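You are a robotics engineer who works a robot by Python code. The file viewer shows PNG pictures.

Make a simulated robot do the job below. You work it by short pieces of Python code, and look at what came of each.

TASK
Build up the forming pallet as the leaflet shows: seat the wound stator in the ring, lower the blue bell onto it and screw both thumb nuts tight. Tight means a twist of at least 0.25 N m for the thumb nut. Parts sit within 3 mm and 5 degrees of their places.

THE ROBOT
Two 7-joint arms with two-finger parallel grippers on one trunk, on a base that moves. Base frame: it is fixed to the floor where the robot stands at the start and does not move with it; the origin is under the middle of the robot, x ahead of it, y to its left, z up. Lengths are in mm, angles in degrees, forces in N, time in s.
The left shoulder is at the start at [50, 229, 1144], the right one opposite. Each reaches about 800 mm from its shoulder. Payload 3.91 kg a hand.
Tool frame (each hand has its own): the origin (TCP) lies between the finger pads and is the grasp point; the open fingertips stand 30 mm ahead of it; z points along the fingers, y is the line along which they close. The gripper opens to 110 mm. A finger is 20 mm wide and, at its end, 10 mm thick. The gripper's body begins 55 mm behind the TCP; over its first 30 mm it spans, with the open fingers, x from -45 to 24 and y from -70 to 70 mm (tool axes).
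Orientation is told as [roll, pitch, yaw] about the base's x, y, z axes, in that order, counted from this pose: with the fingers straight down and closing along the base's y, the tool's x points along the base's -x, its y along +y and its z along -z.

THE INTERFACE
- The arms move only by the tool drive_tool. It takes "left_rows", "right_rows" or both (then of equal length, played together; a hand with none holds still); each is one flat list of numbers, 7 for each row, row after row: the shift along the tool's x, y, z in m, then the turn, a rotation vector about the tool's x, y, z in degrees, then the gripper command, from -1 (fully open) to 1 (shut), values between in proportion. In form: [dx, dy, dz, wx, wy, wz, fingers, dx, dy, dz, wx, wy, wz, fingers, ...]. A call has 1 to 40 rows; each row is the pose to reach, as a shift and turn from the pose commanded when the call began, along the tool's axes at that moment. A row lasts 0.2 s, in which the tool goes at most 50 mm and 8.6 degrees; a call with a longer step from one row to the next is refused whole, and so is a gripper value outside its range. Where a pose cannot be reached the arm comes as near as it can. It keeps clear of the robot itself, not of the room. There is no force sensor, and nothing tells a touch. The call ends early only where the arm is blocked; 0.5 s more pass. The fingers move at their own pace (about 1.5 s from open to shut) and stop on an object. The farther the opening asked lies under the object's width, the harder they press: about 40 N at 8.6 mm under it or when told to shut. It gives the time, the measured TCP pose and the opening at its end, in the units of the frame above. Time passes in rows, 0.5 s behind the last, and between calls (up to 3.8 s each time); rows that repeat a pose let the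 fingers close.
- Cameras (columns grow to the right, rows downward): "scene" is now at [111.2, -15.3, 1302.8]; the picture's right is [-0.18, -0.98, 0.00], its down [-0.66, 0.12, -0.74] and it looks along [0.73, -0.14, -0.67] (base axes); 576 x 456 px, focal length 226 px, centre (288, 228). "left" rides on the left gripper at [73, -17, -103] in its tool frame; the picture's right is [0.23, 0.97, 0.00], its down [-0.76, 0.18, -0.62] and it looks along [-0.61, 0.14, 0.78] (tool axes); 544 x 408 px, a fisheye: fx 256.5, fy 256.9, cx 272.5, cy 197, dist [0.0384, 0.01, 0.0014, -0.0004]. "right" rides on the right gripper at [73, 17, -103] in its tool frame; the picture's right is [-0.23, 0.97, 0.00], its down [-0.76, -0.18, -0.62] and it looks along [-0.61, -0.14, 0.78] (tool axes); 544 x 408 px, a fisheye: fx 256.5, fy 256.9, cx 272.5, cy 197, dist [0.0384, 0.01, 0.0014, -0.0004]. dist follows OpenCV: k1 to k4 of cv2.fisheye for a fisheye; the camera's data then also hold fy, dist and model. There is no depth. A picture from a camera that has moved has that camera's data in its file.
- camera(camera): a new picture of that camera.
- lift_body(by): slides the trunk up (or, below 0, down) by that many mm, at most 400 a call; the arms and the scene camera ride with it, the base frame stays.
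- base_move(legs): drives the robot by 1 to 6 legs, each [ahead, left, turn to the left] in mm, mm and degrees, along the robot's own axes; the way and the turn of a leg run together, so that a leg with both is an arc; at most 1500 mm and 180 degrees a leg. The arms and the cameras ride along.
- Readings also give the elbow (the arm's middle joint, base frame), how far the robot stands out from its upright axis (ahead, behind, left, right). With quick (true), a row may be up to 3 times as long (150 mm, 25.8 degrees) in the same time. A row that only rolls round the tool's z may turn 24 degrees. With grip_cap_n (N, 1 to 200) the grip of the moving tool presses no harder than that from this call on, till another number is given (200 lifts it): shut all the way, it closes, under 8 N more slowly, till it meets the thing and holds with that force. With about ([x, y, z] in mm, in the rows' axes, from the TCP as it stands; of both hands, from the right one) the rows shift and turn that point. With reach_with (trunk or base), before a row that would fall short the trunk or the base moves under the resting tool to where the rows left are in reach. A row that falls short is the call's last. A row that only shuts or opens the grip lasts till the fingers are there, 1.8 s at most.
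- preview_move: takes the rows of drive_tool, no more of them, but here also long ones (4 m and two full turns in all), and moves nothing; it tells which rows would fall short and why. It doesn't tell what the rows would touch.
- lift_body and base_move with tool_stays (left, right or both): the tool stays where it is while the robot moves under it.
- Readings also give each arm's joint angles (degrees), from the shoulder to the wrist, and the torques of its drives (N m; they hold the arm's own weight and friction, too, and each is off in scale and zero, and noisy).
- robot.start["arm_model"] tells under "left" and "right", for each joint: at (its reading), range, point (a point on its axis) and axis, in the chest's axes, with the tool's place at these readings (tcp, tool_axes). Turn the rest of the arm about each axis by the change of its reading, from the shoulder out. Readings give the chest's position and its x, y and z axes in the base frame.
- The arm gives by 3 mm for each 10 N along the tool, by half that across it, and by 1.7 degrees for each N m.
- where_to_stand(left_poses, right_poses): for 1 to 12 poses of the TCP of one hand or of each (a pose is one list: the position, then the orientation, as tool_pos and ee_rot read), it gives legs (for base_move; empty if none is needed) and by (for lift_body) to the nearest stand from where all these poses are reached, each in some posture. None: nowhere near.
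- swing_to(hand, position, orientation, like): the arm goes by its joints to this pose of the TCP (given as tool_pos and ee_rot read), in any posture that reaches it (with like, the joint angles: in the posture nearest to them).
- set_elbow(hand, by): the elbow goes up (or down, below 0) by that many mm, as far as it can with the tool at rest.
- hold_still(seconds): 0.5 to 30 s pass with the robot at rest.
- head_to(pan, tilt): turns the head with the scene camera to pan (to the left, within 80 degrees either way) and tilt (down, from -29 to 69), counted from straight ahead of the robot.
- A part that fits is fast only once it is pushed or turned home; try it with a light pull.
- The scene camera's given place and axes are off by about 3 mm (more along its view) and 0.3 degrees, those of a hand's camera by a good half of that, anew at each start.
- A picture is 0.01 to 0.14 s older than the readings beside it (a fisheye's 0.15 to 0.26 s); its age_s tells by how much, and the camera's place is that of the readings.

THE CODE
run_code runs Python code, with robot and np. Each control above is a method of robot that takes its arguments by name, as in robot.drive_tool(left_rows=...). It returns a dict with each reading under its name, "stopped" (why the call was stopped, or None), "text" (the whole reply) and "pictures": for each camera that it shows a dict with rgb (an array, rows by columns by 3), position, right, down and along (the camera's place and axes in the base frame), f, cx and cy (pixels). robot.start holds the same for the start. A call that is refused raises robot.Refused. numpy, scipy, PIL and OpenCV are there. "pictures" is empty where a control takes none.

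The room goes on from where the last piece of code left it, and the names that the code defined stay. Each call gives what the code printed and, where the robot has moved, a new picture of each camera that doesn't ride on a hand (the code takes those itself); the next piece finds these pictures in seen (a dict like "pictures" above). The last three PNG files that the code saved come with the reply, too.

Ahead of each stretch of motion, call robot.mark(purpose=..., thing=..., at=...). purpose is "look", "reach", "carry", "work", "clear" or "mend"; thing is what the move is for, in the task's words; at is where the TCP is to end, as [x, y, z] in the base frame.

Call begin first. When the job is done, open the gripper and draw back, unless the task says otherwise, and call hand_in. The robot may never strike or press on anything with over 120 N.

Request:
begin()

```text
The code runs in /workdir/runs/start0.
time: 0.0
left_tool_pos: [415.3, -42.0, 1148.3]
left_ee_rot: [-0.1, -0.1, 0.1]
left_width: 109.9
left_joint angles: [124.7, 5.3, -98.7, 79.6, -55.3, 91.7, -107.7]
left_joint torques: [11.82, 2.85, 6.08, -3.88, 0.02, 0.01, 0.09]
left_elbow: [306.2, 239.4, 1318.9]
right_tool_pos: [307.1, -402.6, 1086.1]
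right_ee_rot: [0.0, 0.0, 0.0]
right_width: 110.0
right_joint angles: [48.2, 89.8, -20.8, 120.6, -75.4, 113.4, -146.2]
right_joint torques: [5.76, 6.41, 4.69, -0.19, -0.05, 0.09, -0.04]
right_elbow: [70.5, -538.1, 1152.9]
trunk travel left (down, up): [-364.0, 139.0]
robot x, y, heading: [-1.0, -0.1, -0.1]
stands out: [460.0, 295.0, 298.0, 600.0]
chest position: [-0.1, 0.4, 1144.3]
chest axes: [[1.0, 0.0, 0.0], [0.0, 1.0, 0.0], [0.0, 0.0, 1.0]]
head pan, tilt: [-10.6, 42.3]
at 0 s; pictures: scene
```

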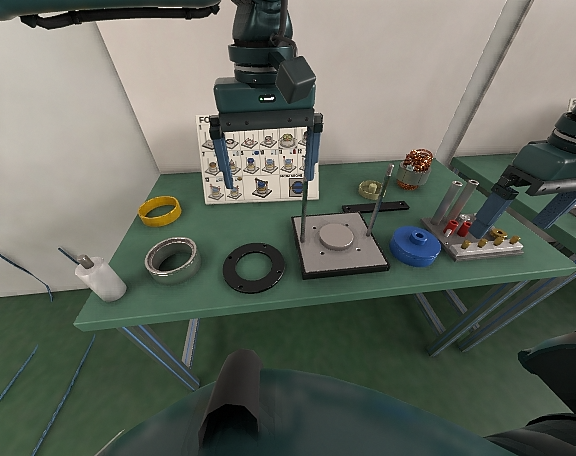

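```python
from PIL import Image
import cv2, json
print(robot.start.keys())
for k,v in robot.start.items():
    if k not in('pictures','text'): print(k, v)
P={}
for c in ['scene','left','right']:
    r=robot.camera(camera=c); p=r['pictures'][c]; P[c]=p
    print(c,{k:v for k,v in p.items() if k!='rgb'})
    im=Image.fromarray(p['rgb']); im=im.resize((im.width*3,im.height*3),Image.LANCZOS); im.save(c+'.png')
```

```text
dict_keys(['stopped', 'text', 'time', 'left_tool_pos', 'left_ee_rot', 'left_width', 'left_joint angles', 'left_joint torques', 'left_elbow', 'right_tool_pos', 'right_ee_rot', 'right_width', 'right_joint angles', 'right_joint torques', 'right_elbow', 'trunk travel left (down, up)', 'robot x, y, heading', 'stands out', 'chest position', 'chest axes', 'head pan, tilt', 'pictures', 'arm_model'])
stopped None
time 0.0
left_tool_pos [415.3, -42.0, 1148.3]
left_ee_rot [-0.1, -0.1, 0.1]
left_width 109.9
left_joint angles [124.7, 5.3, -98.7, 79.6, -55.3, 91.7, -107.7]
left_joint torques [11.82, 2.85, 6.08, -3.88, 0.02, 0.01, 0.09]
left_elbow [306.2, 239.4, 1318.9]
right_tool_pos [307.1, -402.6, 1086.1]
right_ee_rot [0.0, 0.0, 0.0]
right_width 110.0
right_joint angles [48.2, 89.8, -20.8, 120.6, -75.4, 113.4, -146.2]
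right_joint torques [5.76, 6.41, 4.69, -0.19, -0.05, 0.09, -0.04]
right_elbow [70.5, -538.1, 1152.9]
trunk travel left (down, up) [-364.0, 139.0]
robot x, y, heading [-1.0, -0.1, -0.1]
stands out [460.0, 295.0, 298.0, 600.0]
chest position [-0.1, 0.4, 1144.3]
chest axes [[1.0, 0.0, 0.0], [0.0, 1.0, 0.0], [0.0, 0.0, 1.0]]
head pan, tilt [-10.6, 42.3]
arm_model {'left': {'at': [124.67, 5.3, -98.69, 79.62, -55.29, 91.69, -107.72], 'range': [[-66.0, 170.0], [-23.0, 147.0], [-147.0, 147.0], [2.0, 144.0], [-164.0, 164.0], [-115.0, 115.0], [-172.0, 172.0]], 'point': [[50.0, 164.6, 0.0], [50.0, 229.0, 0.0], [126.2, 237.6, 52.7], [307.1, 237.9, 174.1], [352.0, 151.9, 188.5], [414.4, -42.2, 194.8], [414.5, -42.2, 139.8]], 'axis': [[0.0, -1.0, 0.0], [-0.5689, 0.0, 0.8224], [-0.8189, -0.0923, -0.5664], [0.5509, 0.1504, -0.8209], [-0.3059, 0.9516, -0.0309], [0.952, 0.306, 0.0013], [-0.0016, 0.001, 1.0]], 'slides': [False, False, False, False, False, False, False], 'tcp': [414.7, -42.4, 4.8], 'tool_axes': [[-1.0, -0.0017, -0.0016], [-0.0017, 1.0, -0.001], [0.0016, -0.001, -1.0]]}, 'right': {'at': [48.16, 89.8, -20.8, 120.6, -75.38, 113.37, -146.24], 'range': [[-66.0, 170.0], [-23.0, 147.0], [-147.0, 147.0], [2.0, 144.0], [-164.0, 164.0], [-115.0, 115.0], [-172.0, 172.0]], 'point': [[50.0, -164.6, 0.0], [50.0, -229.0, 0.0], [50.2, -322.0, -0.2], [68.6, -539.0, 8.5], [150.9, -507.2, 51.2], [306.6, -403.1, 132.1], [306.6, -403.1, 77.1]], 'axis': [[0.0, -1.0, 0.0], [-0.6671, 0.0, -0.745], [0.0027, -1.0, -0.0024], [-0.4595, -0.0033, 0.8882], [0.7632, 0.5101, 0.3967], [-0.5557, 0.8314, -0.0001], [0.0002, 0.0, -1.0]], 'slides': [False, False, False, False, False, False, False], 'tcp': [306.7, -403.1, -57.9], 'tool_axes': [[-1.0, 0.0, -0.0002], [0.0, 1.0, 0.0], [0.0002, 0.0, -1.0]]}}
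scene {'position': array([ 111.2,  -15.3, 1302.8]), 'right': array([-0.1834, -0.983 ,  0.    ]), 'down': array([-0.6621,  0.1235, -0.7392]), 'along': array([ 0.7266, -0.1355, -0.6735]), 'f': 225.6, 'cx': 288.0, 'cy': 228.0, 'age_s': 0.035}
left {'position': array([ 342.1,  -59.7, 1251.2]), 'right': array([-0.2308,  0.9731, -0.0014]), 'down': array([0.76  , 0.1811, 0.6243]), 'along': array([ 0.6077,  0.143 , -0.7812]), 'f': 256.5, 'cx': 272.5, 'cy': 197.0, 'fy': 256.9, 'dist': array([ 0.0384,  0.01  ,  0.0014, -0.0004]), 'model': 'fisheye', 'age_s': 0.235}
right {'position': array([ 234.4, -384.6, 1189.2]), 'right': array([2.286e-01, 9.735e-01, 5.000e-04]), 'down': array([ 0.7607, -0.1789,  0.6239]), 'along': array([ 0.6075, -0.1422, -0.7815]), 'f': 256.5, 'cx': 272.5, 'cy': 197.0, 'fy': 256.9, 'dist': array([ 0.0384,  0.01  ,  0.0014, -0.0004]), 'model': 'fisheye', 'age_s': 0.189}
at 0 s; pictures: scene.png, left.png, right.png
```

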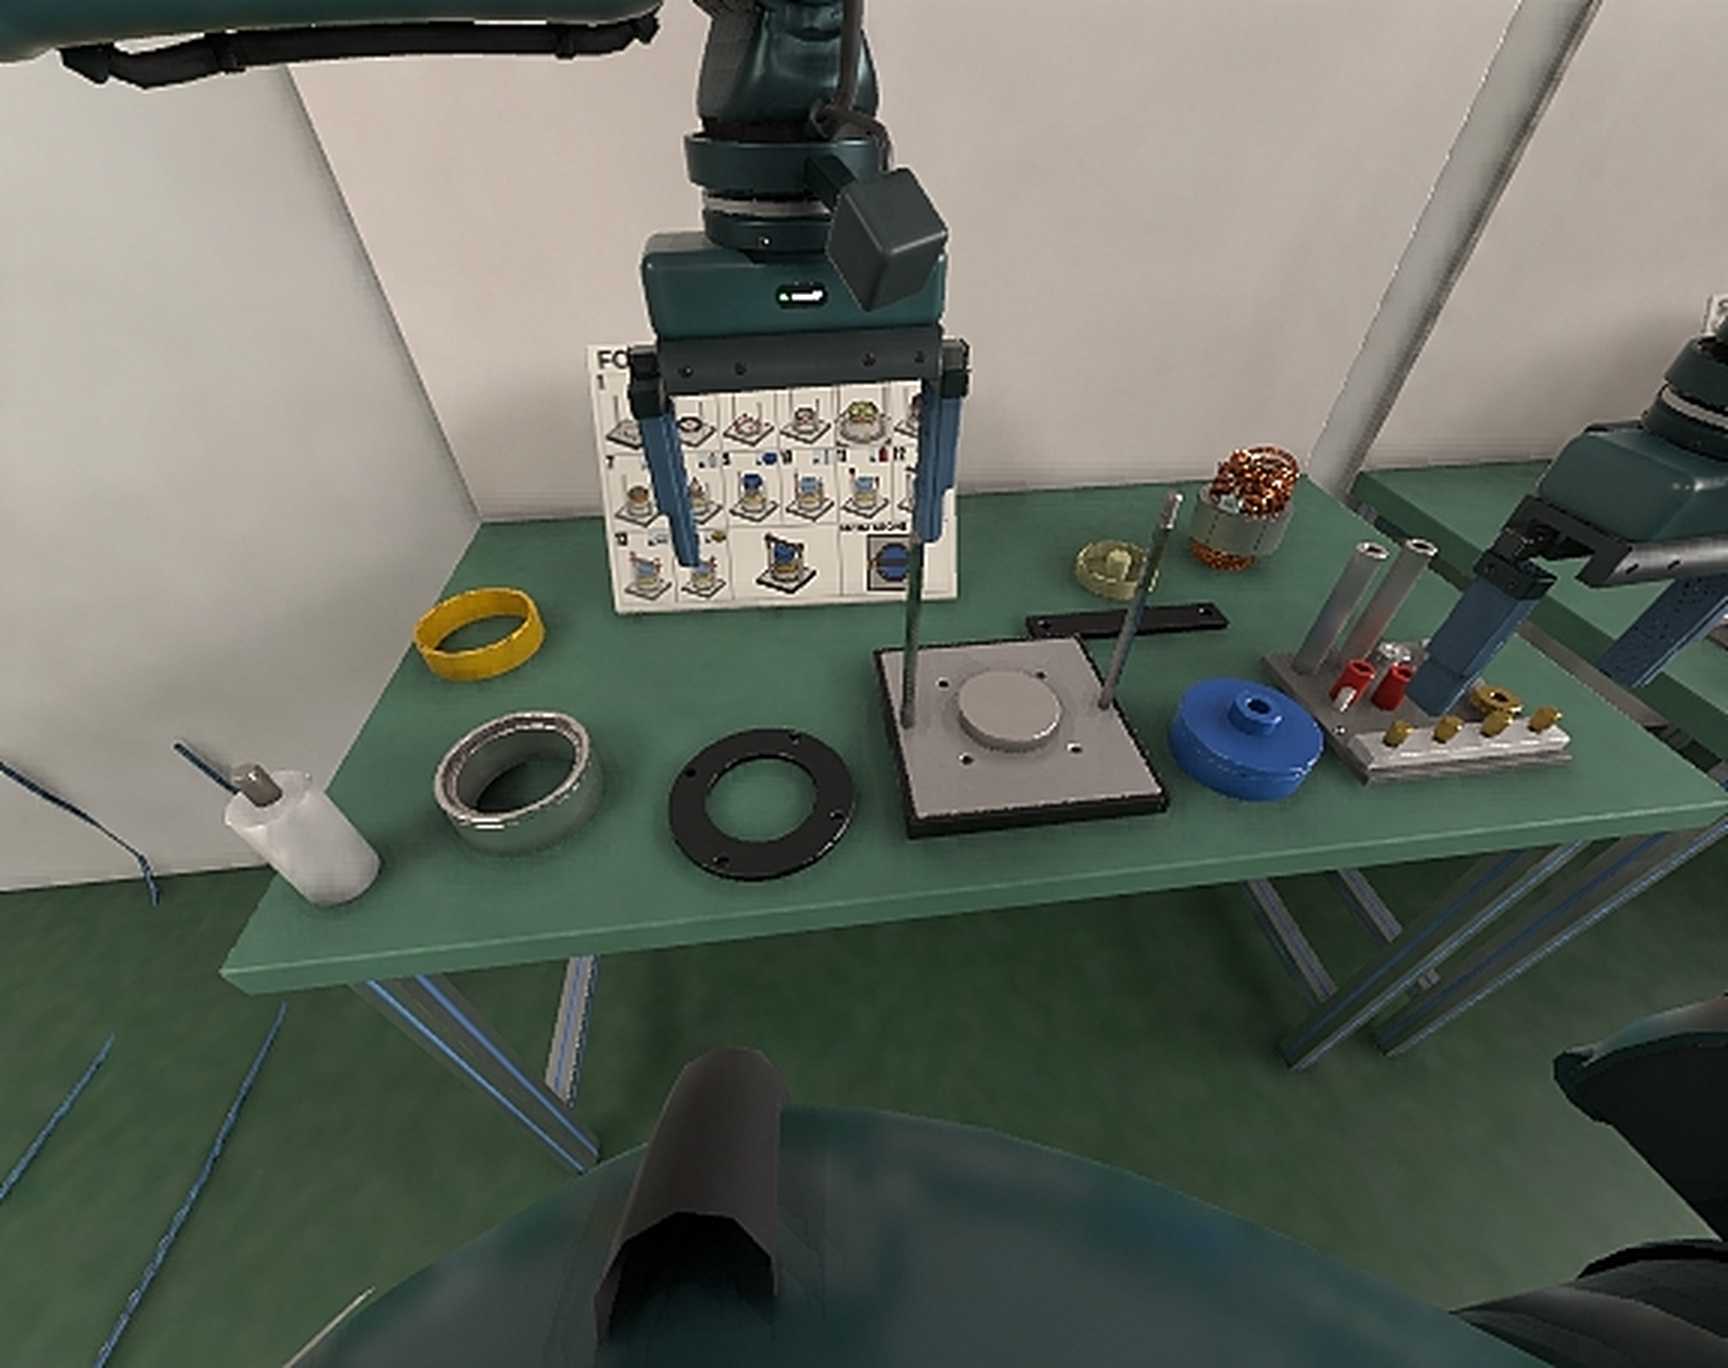

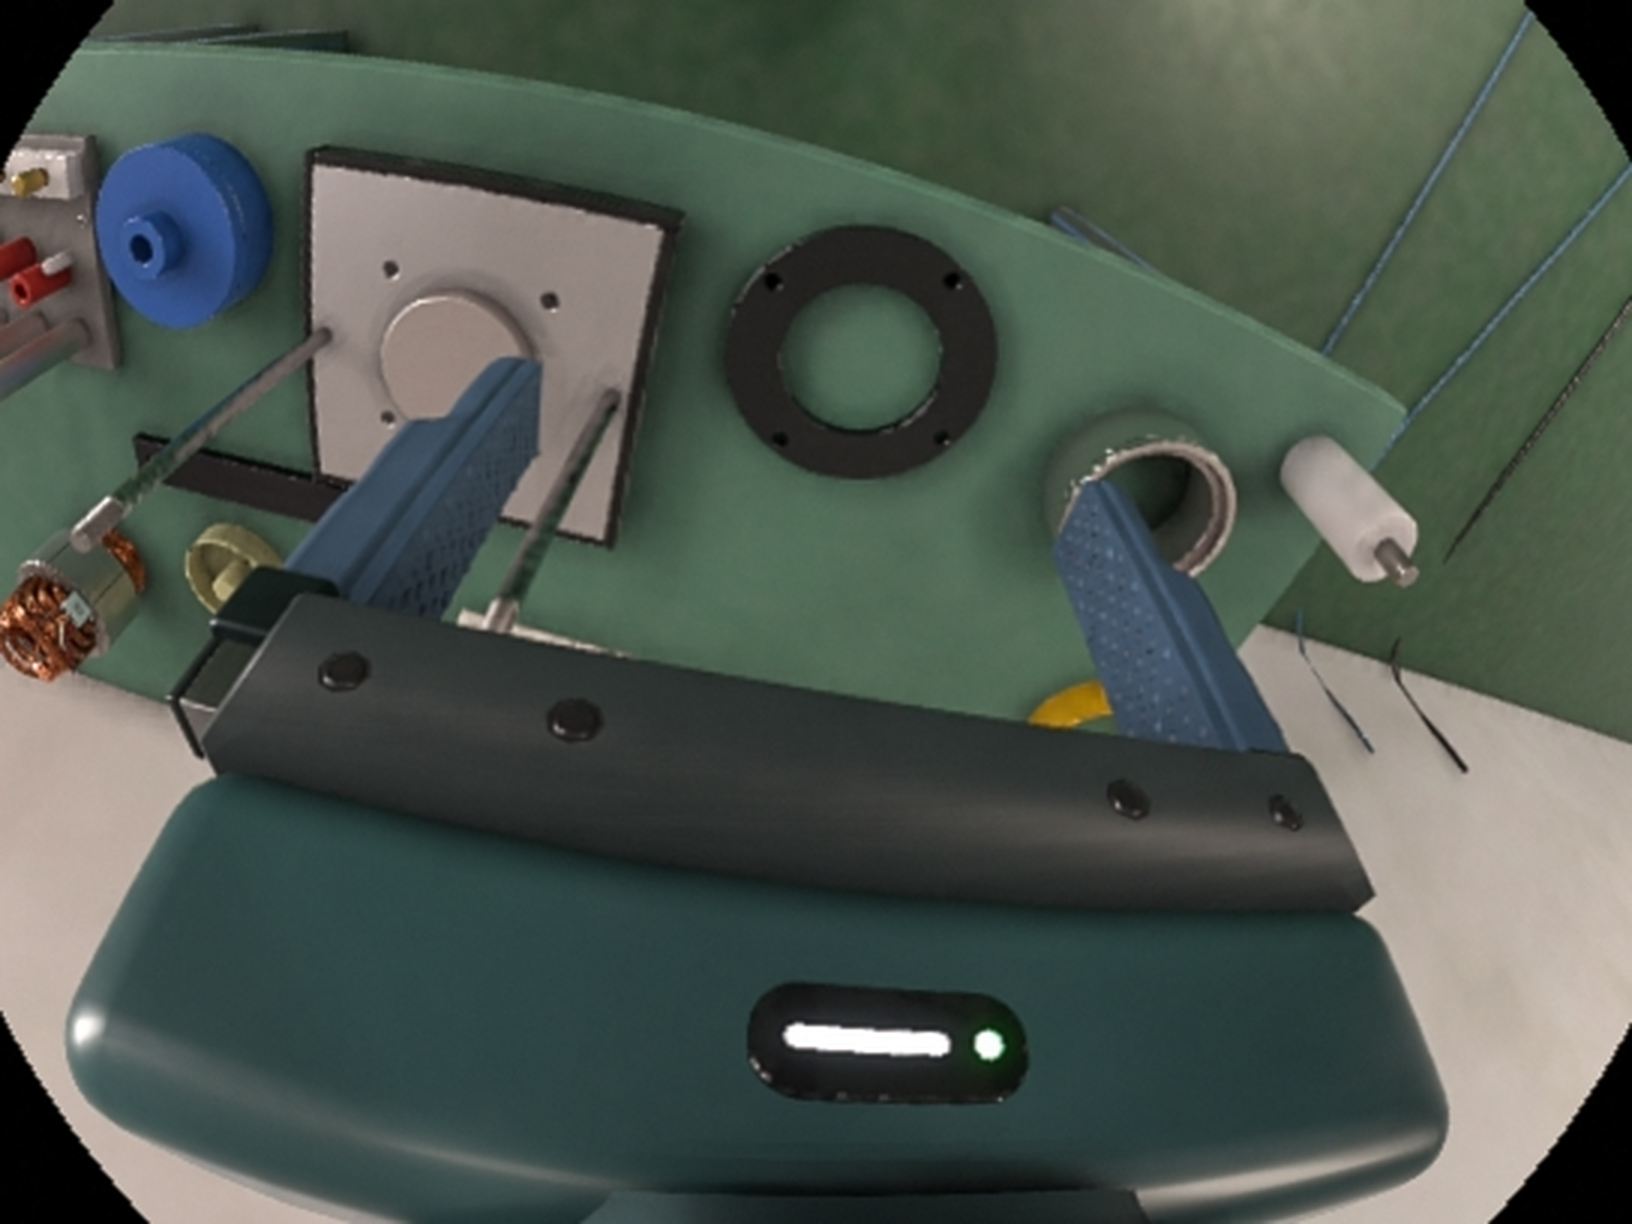

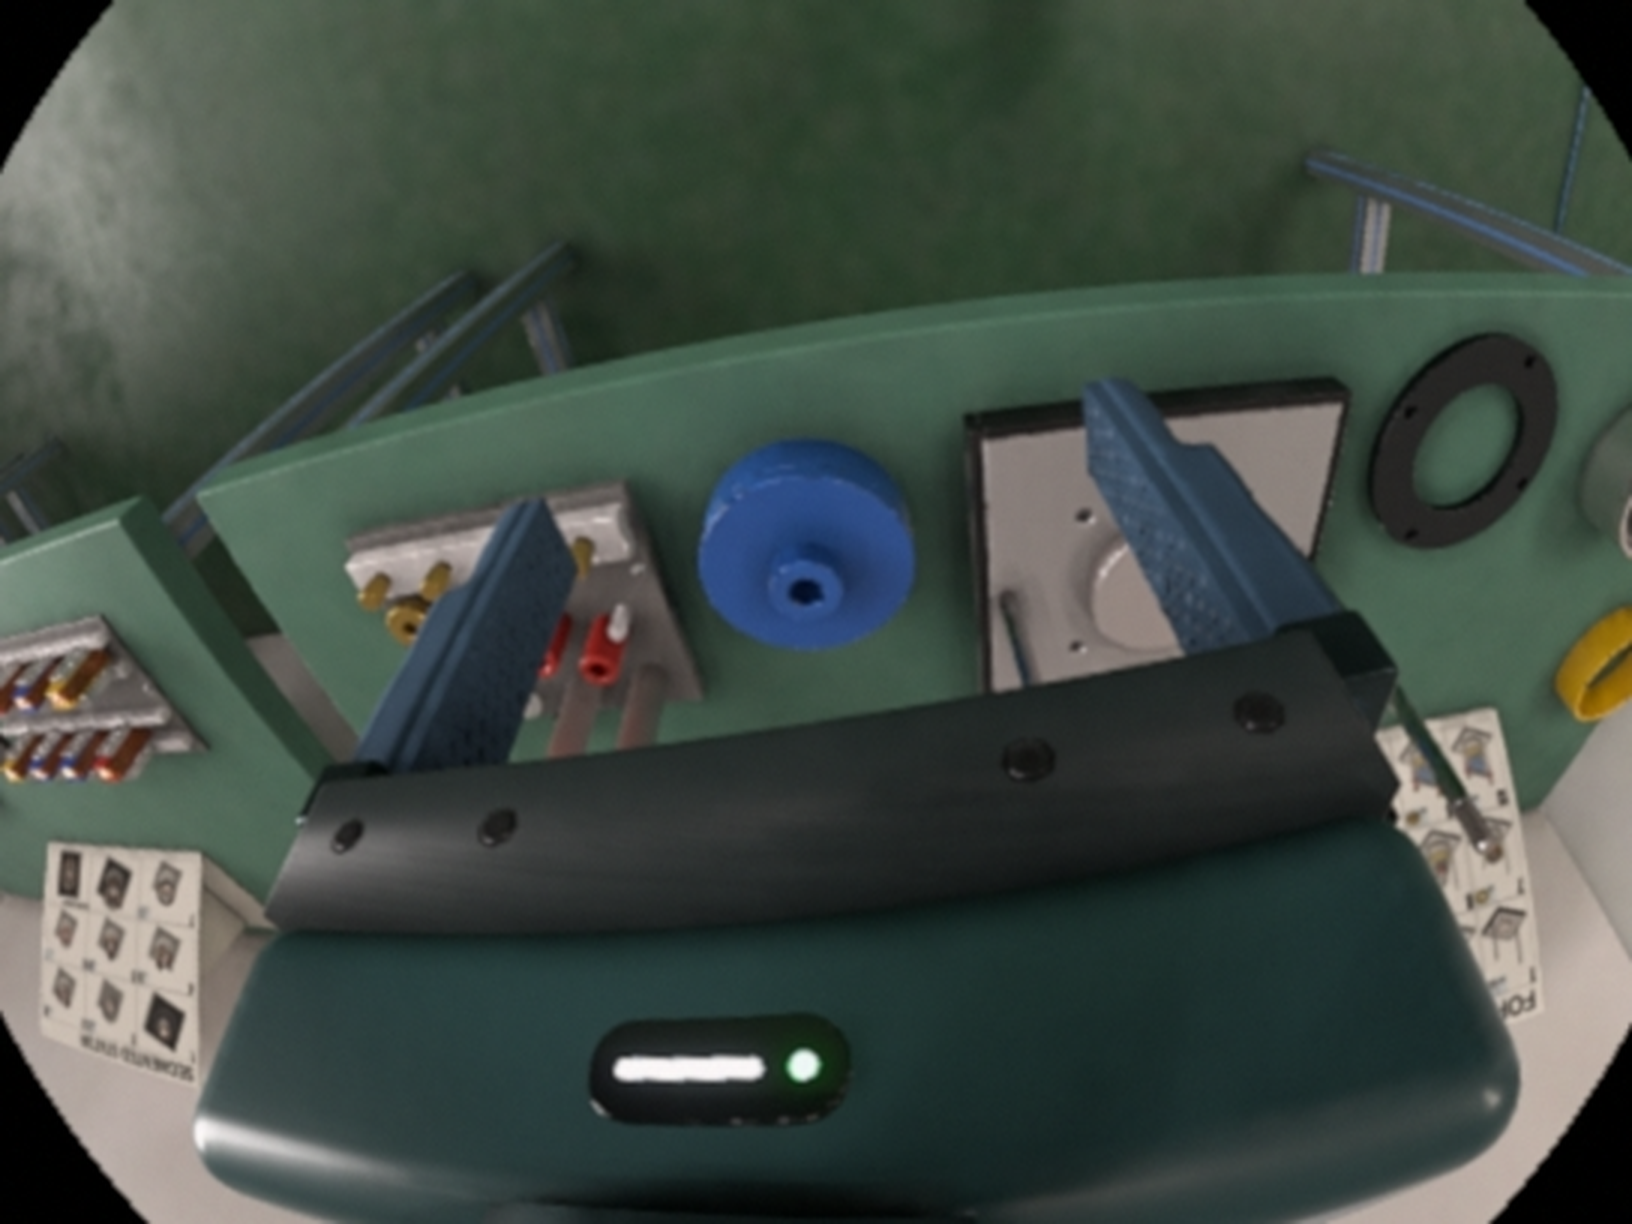

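```python
from scipy.spatial.transform import Rotation as Rot
from scipy.optimize import least_squares
from PIL import ImageDraw
np.set_printoptions(precision=2,suppress=True,linewidth=160)
def camR(p):
    M=np.array([p['right'],p['down'],p['along']],float)
    U,_,Vt=np.linalg.svd(M); return U@Vt
def proj(p,X):
    X=np.atleast_2d(np.array(X,float)); c=(X-p['position'])@camR(p).T
    if p.get('model')=='fisheye':
        r=np.hypot(c[:,0],c[:,1]); th=np.arctan2(r,c[:,2]); k=p['dist']
        td=th*(1+k[0]*th**2+k[1]*th**4+k[2]*th**6+k[3]*th**8); s=td/np.maximum(r,1e-9)
        return np.c_[p['cx']+p['f']*c[:,0]*s,p['cy']+p['fy']*c[:,1]*s]
    return np.c_[p['cx']+p['f']*c[:,0]/c[:,2],p['cy']+p['f']*c[:,1]/c[:,2]]
def ray(p,uv):
    uv=np.atleast_2d(np.array(uv,float))
    x=(uv[:,0]-p['cx'])/p['f']; y=(uv[:,1]-p['cy'])/p.get('fy',p['f'])
    if p.get('model')=='fisheye':
        td=np.hypot(x,y); th=td.copy(); k=p['dist']
        for _ in range(20): th=td/(1+k[0]*th**2+k[1]*th**4+k[2]*th**6+k[3]*th**8)
        s=np.sin(th)/np.maximum(td,1e-9); d=np.c_[x*s,y*s,np.cos(th)]
    else:
        d=np.c_[x,y,np.ones_like(x)]; d/=np.linalg.norm(d,axis=1)[:,None]
    return d@camR(p)
def onz(p,uv,z):
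    d=ray(p,uv); t=(z-p['position'][2])/d[:,2]; return np.squeeze(p['position']+d*t[:,None])
def tri(obs):
    A=np.zeros((3,3)); b=np.zeros(3)
    for p,uv in obs:
        d=ray(p,uv)[0]; M=np.eye(3)-np.outer(d,d); A+=M; b+=M@p['position']
    X=np.linalg.solve(A,b)
    return X,[np.round(proj(p,X)[0]-uv,1) for p,uv in obs]
def crop(p,box,s,name,marks=None,grid=10,gain=1.0):
    x0,y0,x1,y1=[int(v) for v in box]
    a=np.clip(255*(p['rgb']/255.)**(1/gain),0,255).astype(np.uint8)
    im=Image.fromarray(a).crop((x0,y0,x1,y1)).resize(((x1-x0)*s,(y1-y0)*s),Image.BICUBIC)
    d=ImageDraw.Draw(im)
    if grid:
        for x in range((x0//grid+1)*grid,x1,grid):
            X=(x-x0+.5)*s; d.line([X,0,X,6],fill=(255,255,0)); d.text((X+2,6),str(x),fill=(255,255,0))
        for y in range((y0//grid+1)*grid,y1,grid):
            Y=(y-y0+.5)*s; d.line([0,Y,6,Y],fill=(255,255,0)); d.text((8,Y-4),str(y),fill=(255,255,0))
    if marks is not None:
        for u,v in marks:
            X=(u-x0+.5)*s;Y=(v-y0+.5)*s; d.ellipse([X-1,Y-1,X+1,Y+1],fill=(255,0,255))
    if name: im.save(name)
    return im
def u3(x,y): return np.array([(x+.5)/3-.5,(y+.5)/3-.5])
S,L,Rr=P['scene'],P['left'],P['right']
print('hole nr',tri([(S,u3(1075,748)),(L,u3(391,269)),(Rr,u3(1084,516))]))
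print('hole nl',tri([(S,u3(966,759)),(L,u3(549,301))]))
print('hole fr',tri([(S,u3(1041,675)),(L,u3(388,417)),(Rr,u3(1076,647))]))
print('bell hole',tri([(S,u3(1259,705)),(L,u3(142,247)),(Rr,u3(804,592))]))
print('rod R top',tri([(S,u3(1174,496)),(L,u3(80,538))]))
print('rod L top',tri([(S,u3(917,540)),(Rr,u3(1492,852))]))
print('mandrel top',tri([(S,u3(243,770)),(L,u3(1408,574))]))
print('table corner',tri([(S,u3(220,970)),(L,u3(1405,412))]))
print('leaflet bl',tri([(S,u3(617,612)),(Rr,u3(1497,709))]))
print('leaflet tl',tri([(S,u3(588,345)),(Rr,u3(1542,1012))]))
crop(S,(190,105,330,210),10,'a.png')
crop(S,(340,140,540,275),8,'b.png')
```

```text
hole nr (array([ 495.13, -287.09,  829.01]), [array([-0.1,  1.2]), array([-1.5,  1.5]), array([ 0.8, -0.1])])
hole nl (array([ 493.37, -178.69,  842.91]), [array([-0.2,  0. ]), array([-0.2, -0.1])])
hole fr (array([ 597.75, -293.89,  829.35]), [array([-0. ,  1.2]), array([-1.5,  1.8]), array([ 0.8, -0.3])])
bell hole (array([ 480.69, -448.92,  869.29]), [array([-0.7,  1.4]), array([-2.5,  1.7]), array([ 0.8, -0.5])])
rod R top (array([ 537.59, -332.02, 1058.97]), [array([-1.3,  1.4]), array([-2.6,  1.3])])
rod L top (array([ 552.11, -138.23, 1049.23]), [array([ 0.4, -4.8]), array([-0.7, -7.6])])
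mandrel top (array([487.86, 346.94, 943.19]), [array([1.9, 1.2]), array([1.3, 1.7])])
table corner (array([423.61, 411.78, 804.49]), [array([1.7, 0.8]), array([1.1, 1.2])])
leaflet bl (array([821.82, 158.53, 813.58]), [array([0. , 0.4]), array([0.1, 0.4])])
leaflet tl (array([ 979.05,  141.85, 1069.46]), [array([0. , 0.7]), array([0.1, 0.7])])
at 0 s; pictures: a.png, b.png
```

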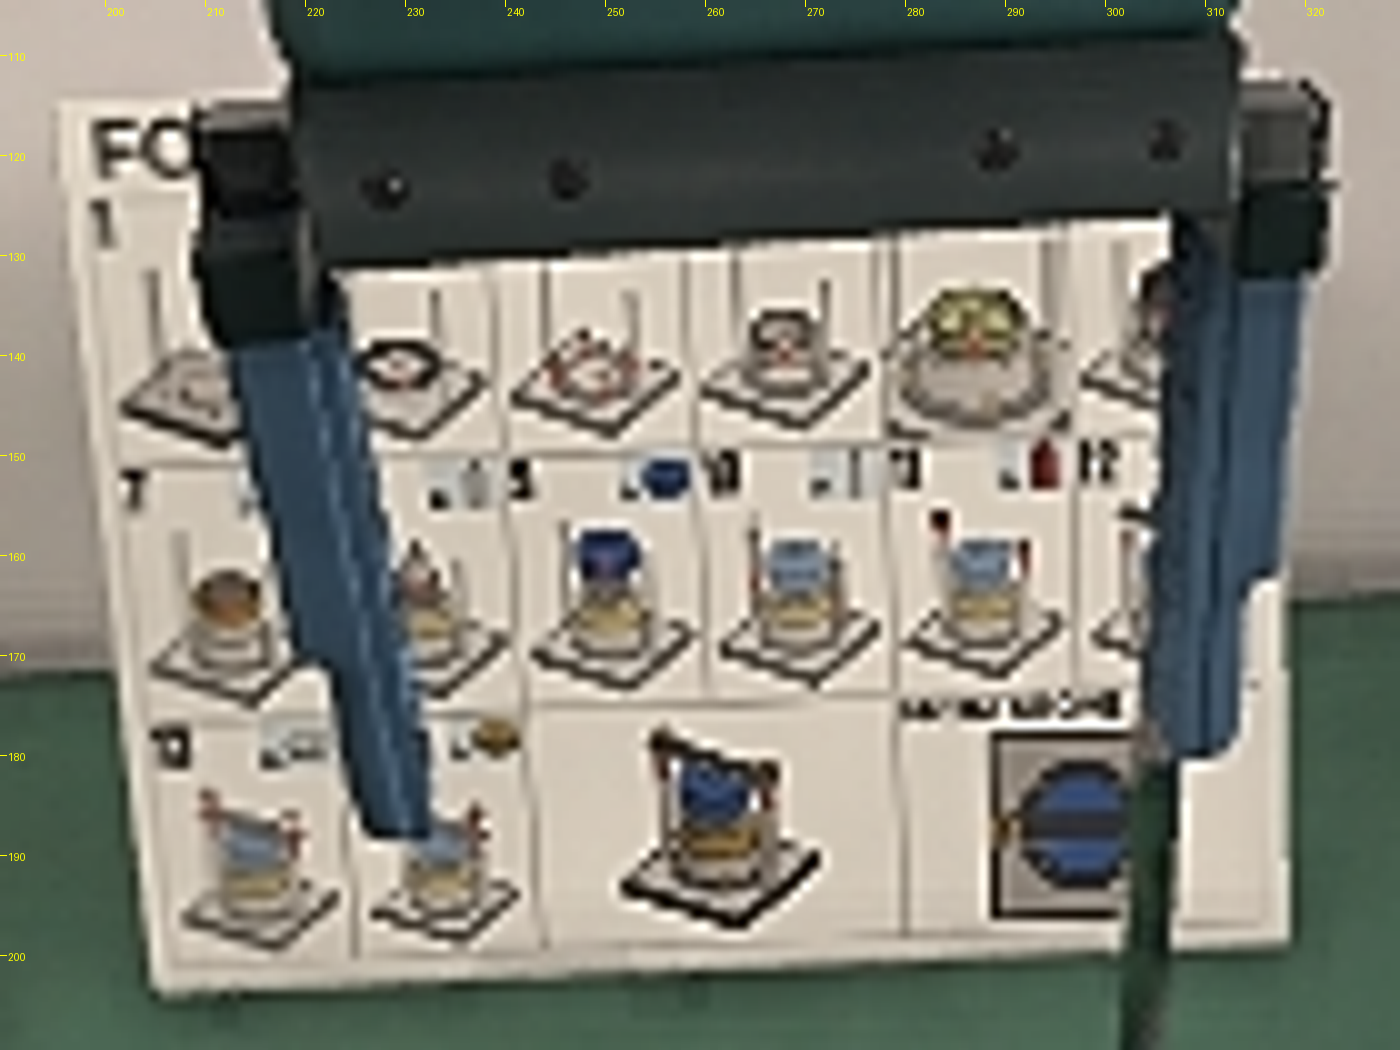

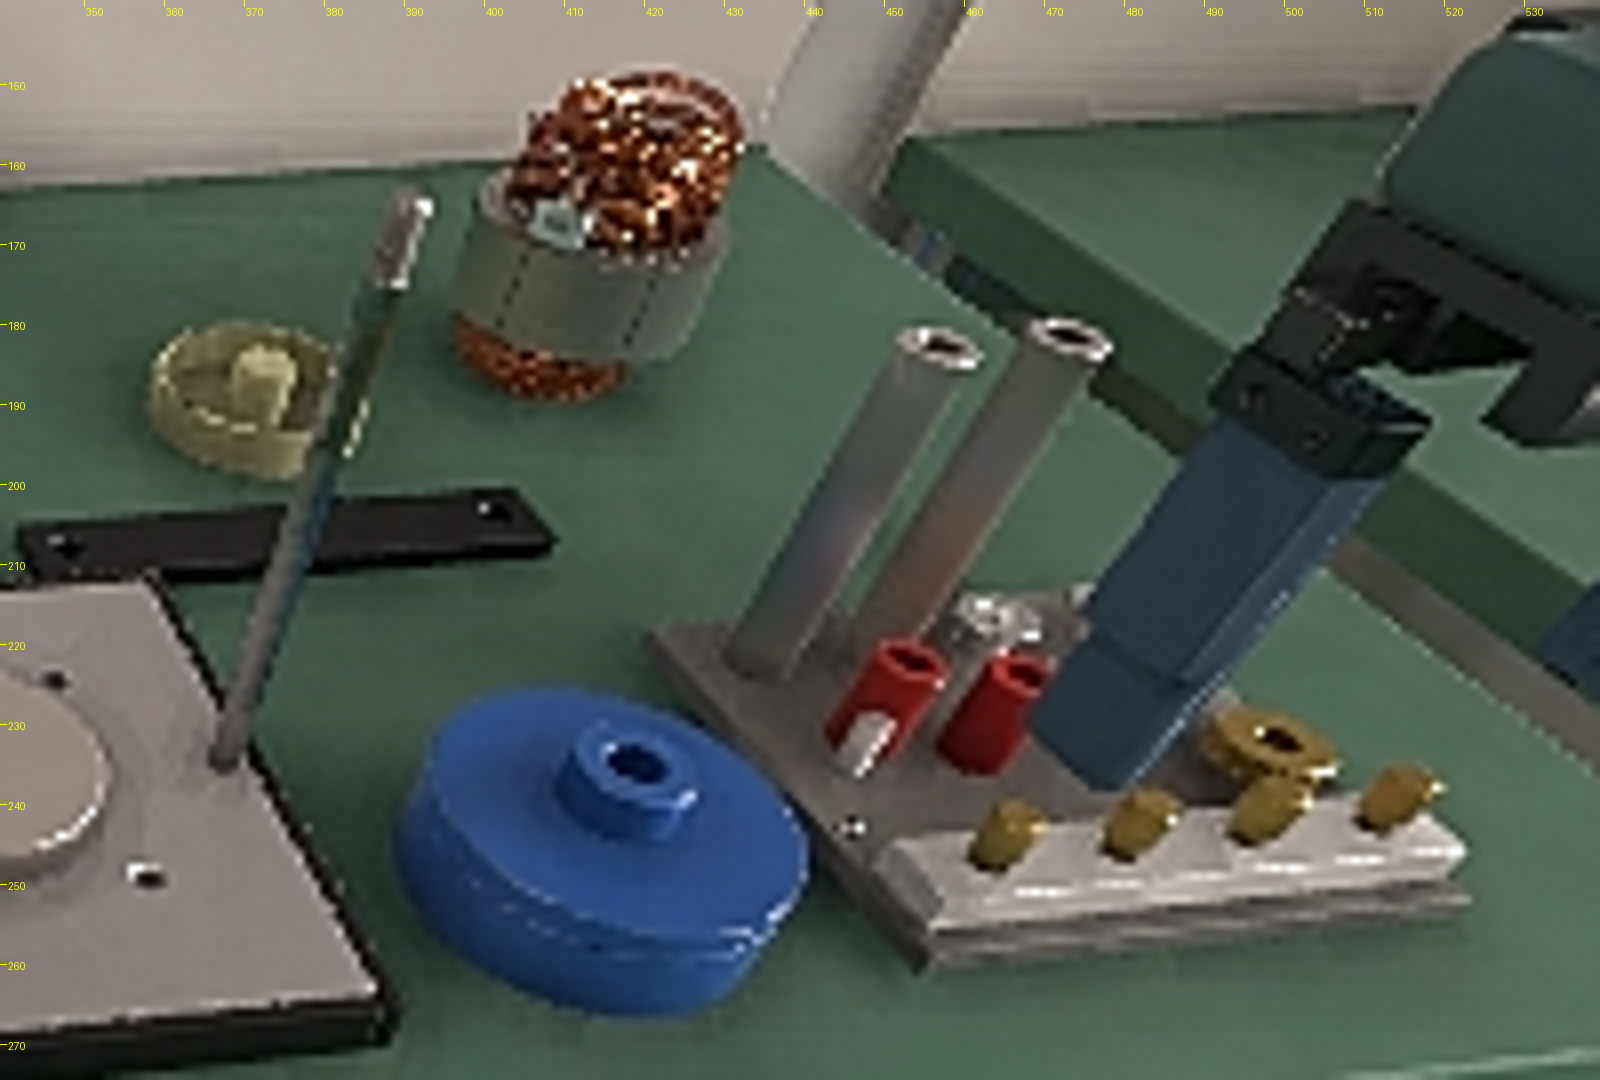

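```python
zt=812
for n,uv,z in [('tbl NL',(220,970),zt),('tbl NR',(1727,803),zt),('tbl FL',(482,522),zt),('tbl FR',(1305,476),zt),('yellow',(480,620),zt+25),('steel ring',(512,768),zt+55),('black ring',(761,798),zt+8),('mandrel',(340,872),zt),('boss',(1010,703),zt+35),('rodL',(908,722),832),('rodR',(1106,705),832),('bell',(1259,705),868),('plug',(1118,560),zt+20),('stator',(1226,552),zt),('bar l',(1045,624),zt+8),('bar r',(1205,611),zt+8),('tube1',(1305,666),zt+10),('tube2',(1350,662),zt+10),('screw1',(1398,730),zt+35),('screw4',(1545,716),zt+35),('nut',(1497,697),zt+25),('leaf br',(957,598),zt)]:
    print(n,onz(S,u3(*uv),z))
print('leg floor',onz(S,u3(590,1165),0),onz(S,u3(1295,1060),0),onz(S,u3(1385,1050),0))
print('leg floor R',onz(Rr,u3(1315,160),0),onz(Rr,u3(570,255),0),onz(Rr,u3(470,280),0))
print(robot.start['text'])
```

```text
tbl NL [421.49 409.99 812.  ]
tbl NR [ 342.19 -850.86  812.  ]
tbl FL [1091.7   372.02  812.  ]
tbl FR [1006.11 -911.2   812.  ]
yellow [802.76 303.06 837.  ]
steel ring [533.84 208.45 867.  ]
black ring [501.52   6.6  820.  ]
mandrel [494.76 354.39 812.  ]
boss [ 551.59 -240.75  847.  ]
rodL [ 558.83 -141.42  832.  ]
rodR [ 545.72 -341.6   832.  ]
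bell [ 486.57 -455.6   868.  ]
plug [ 795.37 -476.31  832.  ]
stator [ 816.31 -650.94  812.  ]
bar l [ 697.93 -339.97  820.  ]
bar r [ 687.03 -538.98  820.  ]
tube1 [ 572.29 -588.41  822.  ]
tube2 [ 569.25 -641.28  822.  ]
screw1 [ 450.65 -583.89  847.  ]
screw4 [ 441.15 -735.4   847.  ]
nut [ 480.01 -728.5   837.  ]
leaf br [ 778.74 -257.13  812.  ]
leg floor [471.86 367.02   0.  ] [ 403.83 -847.29    0.  ] [  389.07 -1016.82     0.  ]
leg floor R [478.22 378.13   0.  ] [ 412.85 -825.87    0.  ] [  396.98 -1005.07     0.  ]
time: 0.0
left_tool_pos: [415.3, -42.0, 1148.3]
left_ee_rot: [-0.1, -0.1, 0.1]
left_width: 109.9
left_joint angles: [124.7, 5.3, -98.7, 79.6, -55.3, 91.7, -107.7]
left_joint torques: [11.82, 2.85, 6.08, -3.88, 0.02, 0.01, 0.09]
left_elbow: [306.2, 239.4, 1318.9]
right_tool_pos: [307.1, -402.6, 1086.1]
right_ee_rot: [0.0, 0.0, 0.0]
right_width: 110.0
right_joint angles: [48.2, 89.8, -20.8, 120.6, -75.4, 113.4, -146.2]
right_joint torques: [5.76, 6.41, 4.69, -0.19, -0.05, 0.09, -0.04]
right_elbow: [70.5, -538.1, 1152.9]
trunk travel left (down, up): [-364.0, 139.0]
robot x, y, heading: [-1.0, -0.1, -0.1]
stands out: [460.0, 295.0, 298.0, 600.0]
chest position: [-0.1, 0.4, 1144.3]
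chest axes: [[1.0, 0.0, 0.0], [0.0, 1.0, 0.0], [0.0, 0.0, 1.0]]
head pan, tilt: [-10.6, 42.3]
at 0 s; pictures: none, as the robot has not moved
```

```python
import pickle
from scipy.spatial.transform import Slerp
R0=np.diag([-1.,1,-1])
def RM(r=0,p=0,y=0): return Rot.from_euler('xyz',[r,p,y],degrees=True).as_matrix()@R0
def RPY(R): return Rot.from_matrix(R@R0).as_euler('xyz',degrees=True)
def Rz(a): return Rot.from_euler('z',a,degrees=True).as_matrix()
st={'r':robot.start}
def meas(h): r=st['r']; return np.array(r[h+'_tool_pos'],float),RM(*r[h+'_ee_rot'])
cmd={h:meas(h) for h in('left','right')}
grip={'left':110.,'right':110.}
def gcmd(w): return float(np.clip(1-w/55.,-1,1))
def sync(h=None):
    for k in ([h] if h else ['left','right']): cmd[k]=meas(k)
def show(hs=('left','right')):
    r=st['r']
    print('t',r['time'],'stopped',r['stopped'],'base',r['robot x, y, heading'],'chest z',r['chest position'][2])
    for h in hs:
        p,R=meas(h)
        print(' ',h,p,r[h+'_ee_rot'],'w',r[h+'_width'],'| meas-cmd',p-cmd[h][0],Rot.from_matrix(R@cmd[h][1].T).as_rotvec(degrees=True))
        print('    q',r[h+'_joint angles'],'tq',r[h+'_joint torques'],'elb',r[h+'_elbow'])
def path(h,wps,step=42,ang=7.8,blend=25,start=None,ease=True):
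    """wps: list of (pos,R or None,width or None[,step]); gives list of (pos,R,width), corners rounded, eased ends"""
    p0,Rr0=start if start else cmd[h]; g0=grip[h]
    ps=[np.array(p0,float)];Rs=[Rr0];gs=[g0];sp=[]
    for w in wps:
        ps.append(np.array(w[0],float) if w[0] is not None else ps[-1]); Rs.append(w[1] if len(w)>1 and w[1] is not None else Rs[-1]); gs.append(w[2] if len(w)>2 and w[2] is not None else gs[-1]); sp.append(w[3] if len(w)>3 else step)
    n=len(ps)-1; Ls=[np.linalg.norm(ps[i+1]-ps[i]) for i in range(n)]
    def lin(u):
        i=min(int(u),n-1); return ps[i]+(ps[i+1]-ps[i])*(u-i)
    def pos(u):
        k=int(round(u))
        if 0<k<n and min(Ls[k-1],Ls[k])>1e-3 and blend>0:
            a=min(blend/Ls[k-1],.45); b=min(blend/Ls[k],.45)
            if k-a<u<k+b:
                t=(u-k+a)/a*.5 if u<k else .5+(u-k)/b*.5
                return (1-t)**2*lin(k-a)+2*t*(1-t)*ps[k]+t*t*lin(k+b)
        return lin(u)
    sl=Slerp(range(n+1),Rot.from_matrix(np.array(Rs)))
    U=np.linspace(0,n,n*200+1); Pp=np.array([pos(u) for u in U]); RR=sl(U)
    dp=np.linalg.norm(np.diff(Pp,axis=0),axis=1); da=np.degrees((RR[:-1].inv()*RR[1:]).magnitude())
    spu=np.array([sp[min(int(u),n-1)] for u in U[:-1]])
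    c=np.r_[0,np.cumsum(np.maximum(np.maximum(dp/spu,da/ang),1e-7))]; T=c[-1]
    if ease and T>1.5:
        N=int(np.ceil(T+1.0)); v=np.ones(N); v[0]=v[-1]=.5
    else:
        N=max(1,int(np.ceil(T-1e-3))); v=np.ones(N)
    s=np.cumsum(v)/v.sum()*T; us=np.clip(np.interp(s,c,U),0,n); us[-1]=n
    return [(pos(u),sl([u])[0].as_matrix(),float(np.interp(u,range(n+1),gs))) for u in us]
def rows_of(h,poses,ref=None):
    p0,Rc=ref if ref else cmd[h]; out=[]
    for p,R,g in poses:
        out+=list(Rc.T@(p-p0)/1000)+list(Rot.from_matrix(Rc.T@R).as_rotvec(degrees=True))+[gcmd(g)]
    return [float(x) for x in out]
def play(left=None,right=None,quiet=False,**kw):
    d={h:list(v) for h,v in(('left',left),('right',right)) if v}
    N=max(len(v) for v in d.values())
    for h in d: d[h]+=[d[h][-1]]*(N-len(d[h]))
    k=int(np.ceil(N/40)); sz=int(np.ceil(N/k))
    for i in range(0,N,sz):
        r=robot.drive_tool(**{h+'_rows':rows_of(h,v[i:i+sz]) for h,v in d.items()},**kw); st['r']=r
        for h,v in d.items():
            l=v[i:i+sz][-1]; cmd[h]=(l[0].copy(),l[1].copy()); grip[h]=l[2]
        if r['stopped']:
            print('STOPPED',r['text']); break
    if not quiet: show(tuple(d))
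    return r
def prev(h,poses):
    if len(poses)>40: poses=[poses[int(i)] for i in np.round(np.linspace(0,len(poses)-1,40))]
    r=robot.preview_move(**{h+'_rows':rows_of(h,poses)}); print(r['text']); return r
IM={}
def snap(c,name):
    r=robot.camera(camera=c); p=r['pictures'][c]; p['cam']=c
    if c!='scene': p['tcp']=meas(c); p['width']=st['r'][c+'_width']
    p['base']=st['r']['robot x, y, heading']
    IM[name]=p; return p
def full(p,name,s=3,marks=None,gain=1.0): return crop(p,(0,0,p['rgb'].shape[1],p['rgb'].shape[0]),s,name,marks,grid=20,gain=gain)
for c,nm in(('scene','s0'),('left','l0'),('right','r0')):
    IM[nm]=P[c]; P[c]['cam']=c
    if c!='scene': P[c]['tcp']=meas(c); P[c]['width']=110
for nm,kw in [('stator',dict(right_poses=[[816,-651,920,0,0,0]])),('plug',dict(right_poses=[[795,-476,860,0,0,0]])),('yellow',dict(left_poses=[[760,303,850,0,0,0]])),
   ('first',dict(left_poses=[[839,-23,1068,0,-68,0],[502,70,845,0,0,0],[552,-175,865,0,0,0],[534,208,870,0,0,0]],right_poses=[[445,-735,865,0,0,0],[600,-190,880,0,0,0]]))]:
    try: print(nm,robot.where_to_stand(**kw)['text'])
    except Exception as e: print(nm,e)
```

```text
stator legs: [[150.0, -375.0, 0.0], [0.0, 0.0, 60.0]]
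by: 0.0
plug legs: [[225.0, -75.0, 0.0], [0.0, 0.0, 15.0]]
by: -100.0
yellow legs: [[225.0, 75.0, 0.0]]
by: -100.0
first legs: [[150.0, -150.0, 0.0]]
by: 0.0
at 0 s; pictures: scene
```

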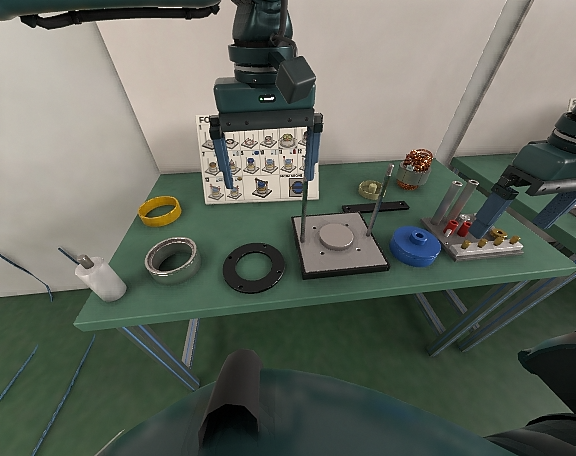

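```python
LP=[[839,-23,1068,0,-68,0],[502,70,845,0,0,0],[552,-175,865,0,0,0],[534,150,880,0,0,0],[803,245,850,0,0,0],[495,354,950,0,0,0],[552,-241,1100,0,0,0]]
RP=[[445,-735,865,0,0,0],[450,-584,865,0,0,0],[600,-190,880,0,0,0],[795,-476,860,0,0,0],[692,-440,845,0,0,0],[559,-141,1180,0,0,0]]
for nm,kw in [('nostator',dict(left_poses=LP,right_poses=RP)),('all',dict(left_poses=LP,right_poses=RP+[[816,-651,920,0,0,0]])),('all tilt',dict(left_poses=LP,right_poses=RP+[[816,-651,900,0,-20,-20]])),('all wall',dict(left_poses=LP,right_poses=RP+[[816,-610,920,0,0,0]]))]:
    try: print(nm,robot.where_to_stand(**kw)['text'])
    except Exception as e: print(nm,e)
crop(S,(385,140,445,200),16,'a.png',gain=1.2)
crop(L,(0,165,100,235),12,'b.png',gain=1.2)
```

```text
nostator legs: [[225.0, -75.0, 0.0]]
by: 0.0
all legs: None
by: None
all tilt legs: None
by: None
all wall legs: None
by: None
at 0 s; pictures: scene, a.png, b.png
```

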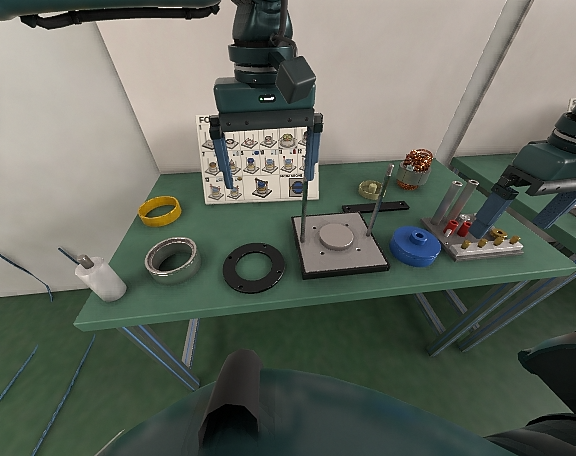

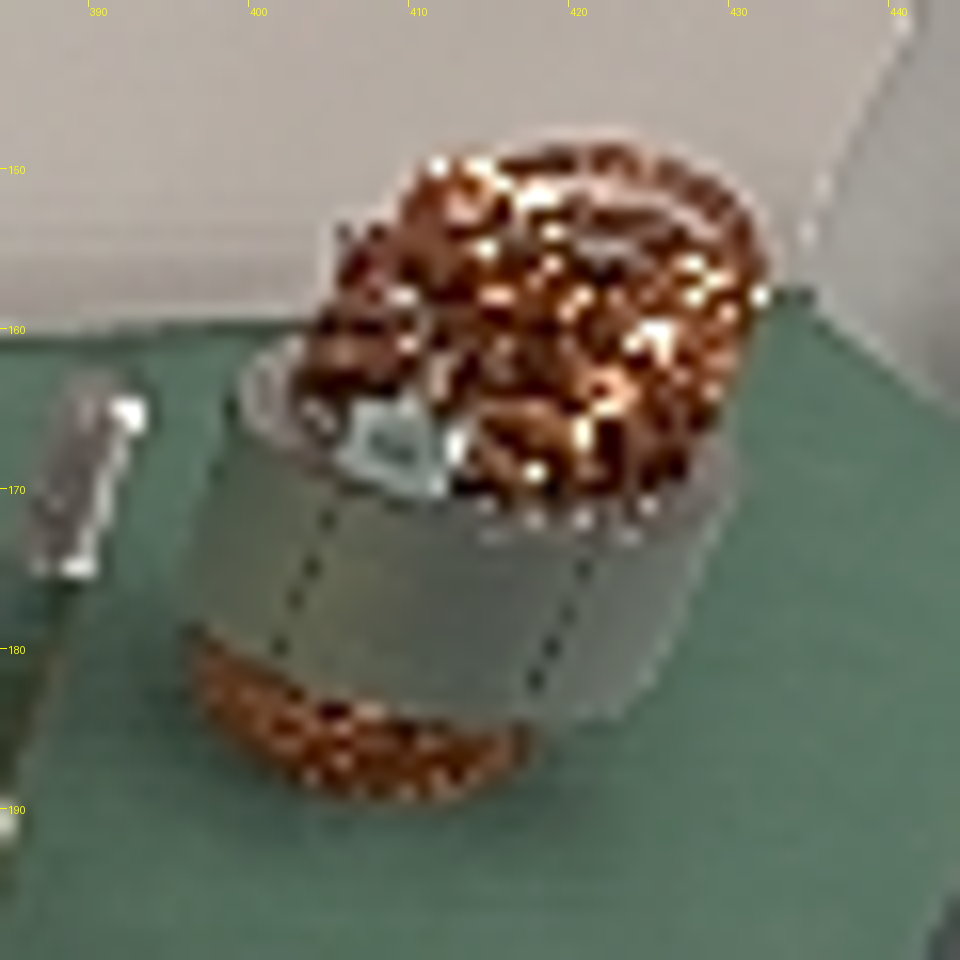

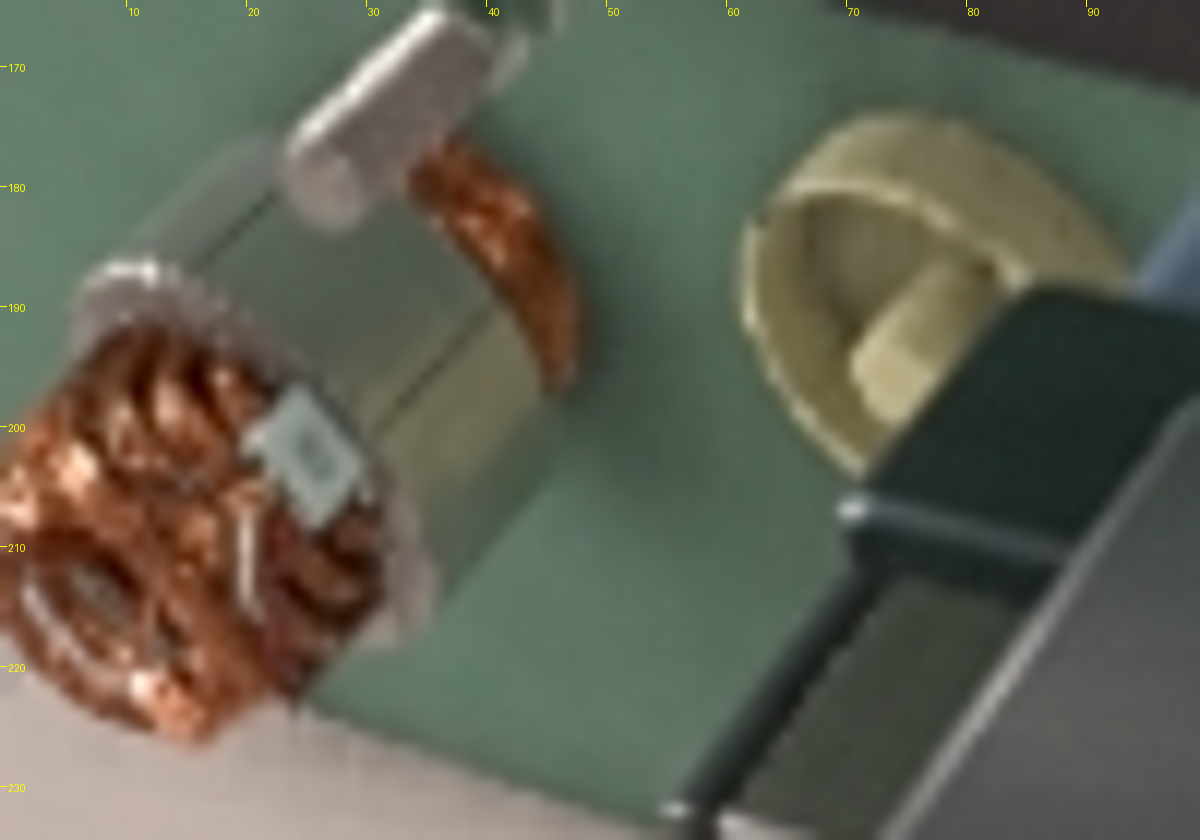

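```python
robot.mark(purpose='reach',thing='forming pallet',at=[595,-212,1148])
r=robot.base_move(legs=[[175,-170,0]]); st['r']=r; sync(); show(); print(r['text'])
for c,n in(('scene','s1'),('left','l1'),('right','r1')): full(snap(c,n),n+'.png')
for h,n in(('left','l1'),('right','r1')):
    p=IM[n]; print(h,p['tcp'][1].T@(p['position']-p['tcp'][0]),'\n',np.round(camR(p)@p['tcp'][1]*1000))
for h,n in(('left','l0'),('right','r0')):
    p=IM[n]; print(h,p['tcp'][1].T@(p['position']-p['tcp'][0]),'\n',np.round(camR(p)@p['tcp'][1]*1000))
```

```text
t 2.4 stopped None base [176.5, -169.0, -0.5] chest z 1143.9
  left [ 588.4 -214.1 1148.8] [0.1, -0.1, -0.3] w 109.9 | meas-cmd [0. 0. 0.] [0. 0. 0.]
    q [124.7, 5.3, -98.7, 79.6, -55.3, 91.7, -107.7] tq [11.8, 3.42, 6.02, -3.81, 0.0, 0.05, 0.12] elb [485.5, 66.2, 1318.3]
  right [ 478.5 -573.7 1084.8] [0.0, 0.1, -0.3] w 110.0 | meas-cmd [0. 0. 0.] [0. 0. 0.]
    q [48.2, 89.8, -20.8, 120.6, -75.4, 113.4, -146.2] tq [5.58, 6.69, 4.89, 0.09, -0.07, 0.07, -0.03] elb [240.7, -706.2, 1152.1]
time: 2.4
left_tool_pos: [588.4, -214.1, 1148.8]
left_ee_rot: [0.1, -0.1, -0.3]
left_width: 109.9
left_joint angles: [124.7, 5.3, -98.7, 79.6, -55.3, 91.7, -107.7]
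left_joint torques: [11.8, 3.42, 6.02, -3.81, 0.0, 0.05, 0.12]
left_elbow: [485.5, 66.2, 1318.3]
right_tool_pos: [478.5, -573.7, 1084.8]
right_ee_rot: [0.0, 0.1, -0.3]
right_width: 110.0
right_joint angles: [48.2, 89.8, -20.8, 120.6, -75.4, 113.4, -146.2]
right_joint torques: [5.58, 6.69, 4.89, 0.09, -0.07, 0.07, -0.03]
right_elbow: [240.7, -706.2, 1152.1]
trunk travel left (down, up): [-364.0, 139.0]
robot x, y, heading: [176.5, -169.0, -0.5]
stands out: [460.0, 295.0, 298.0, 600.0]
chest position: [174.2, -168.5, 1143.9]
chest axes: [[1.0, -0.0074, -0.0001], [0.0074, 1.0, 0.0002], [0.0001, -0.0002, 1.0]]
head pan, tilt: [-10.6, 42.3]
left [  72.03  -17.9  -102.56] 
 [[ 228.  974.    3.]
 [-762.  181. -622.]
 [-606.  139.  783.]]
right [  73.58   17.52 -104.47] 
 [[-227.  974.   -2.]
 [-760. -178. -625.]
 [-609. -141.  781.]]
left [  73.05  -17.75 -103.  ] 
 [[ 229.  973.   -1.]
 [-761.  179. -623.]
 [-607.  143.  782.]]
right [  72.7   18.  -103.1] 
 [[-229.  974.   -1.]
 [-761. -179. -624.]
 [-607. -142.  781.]]
at 2 s; pictures: scene, s1.png, l1.png, r1.png
```

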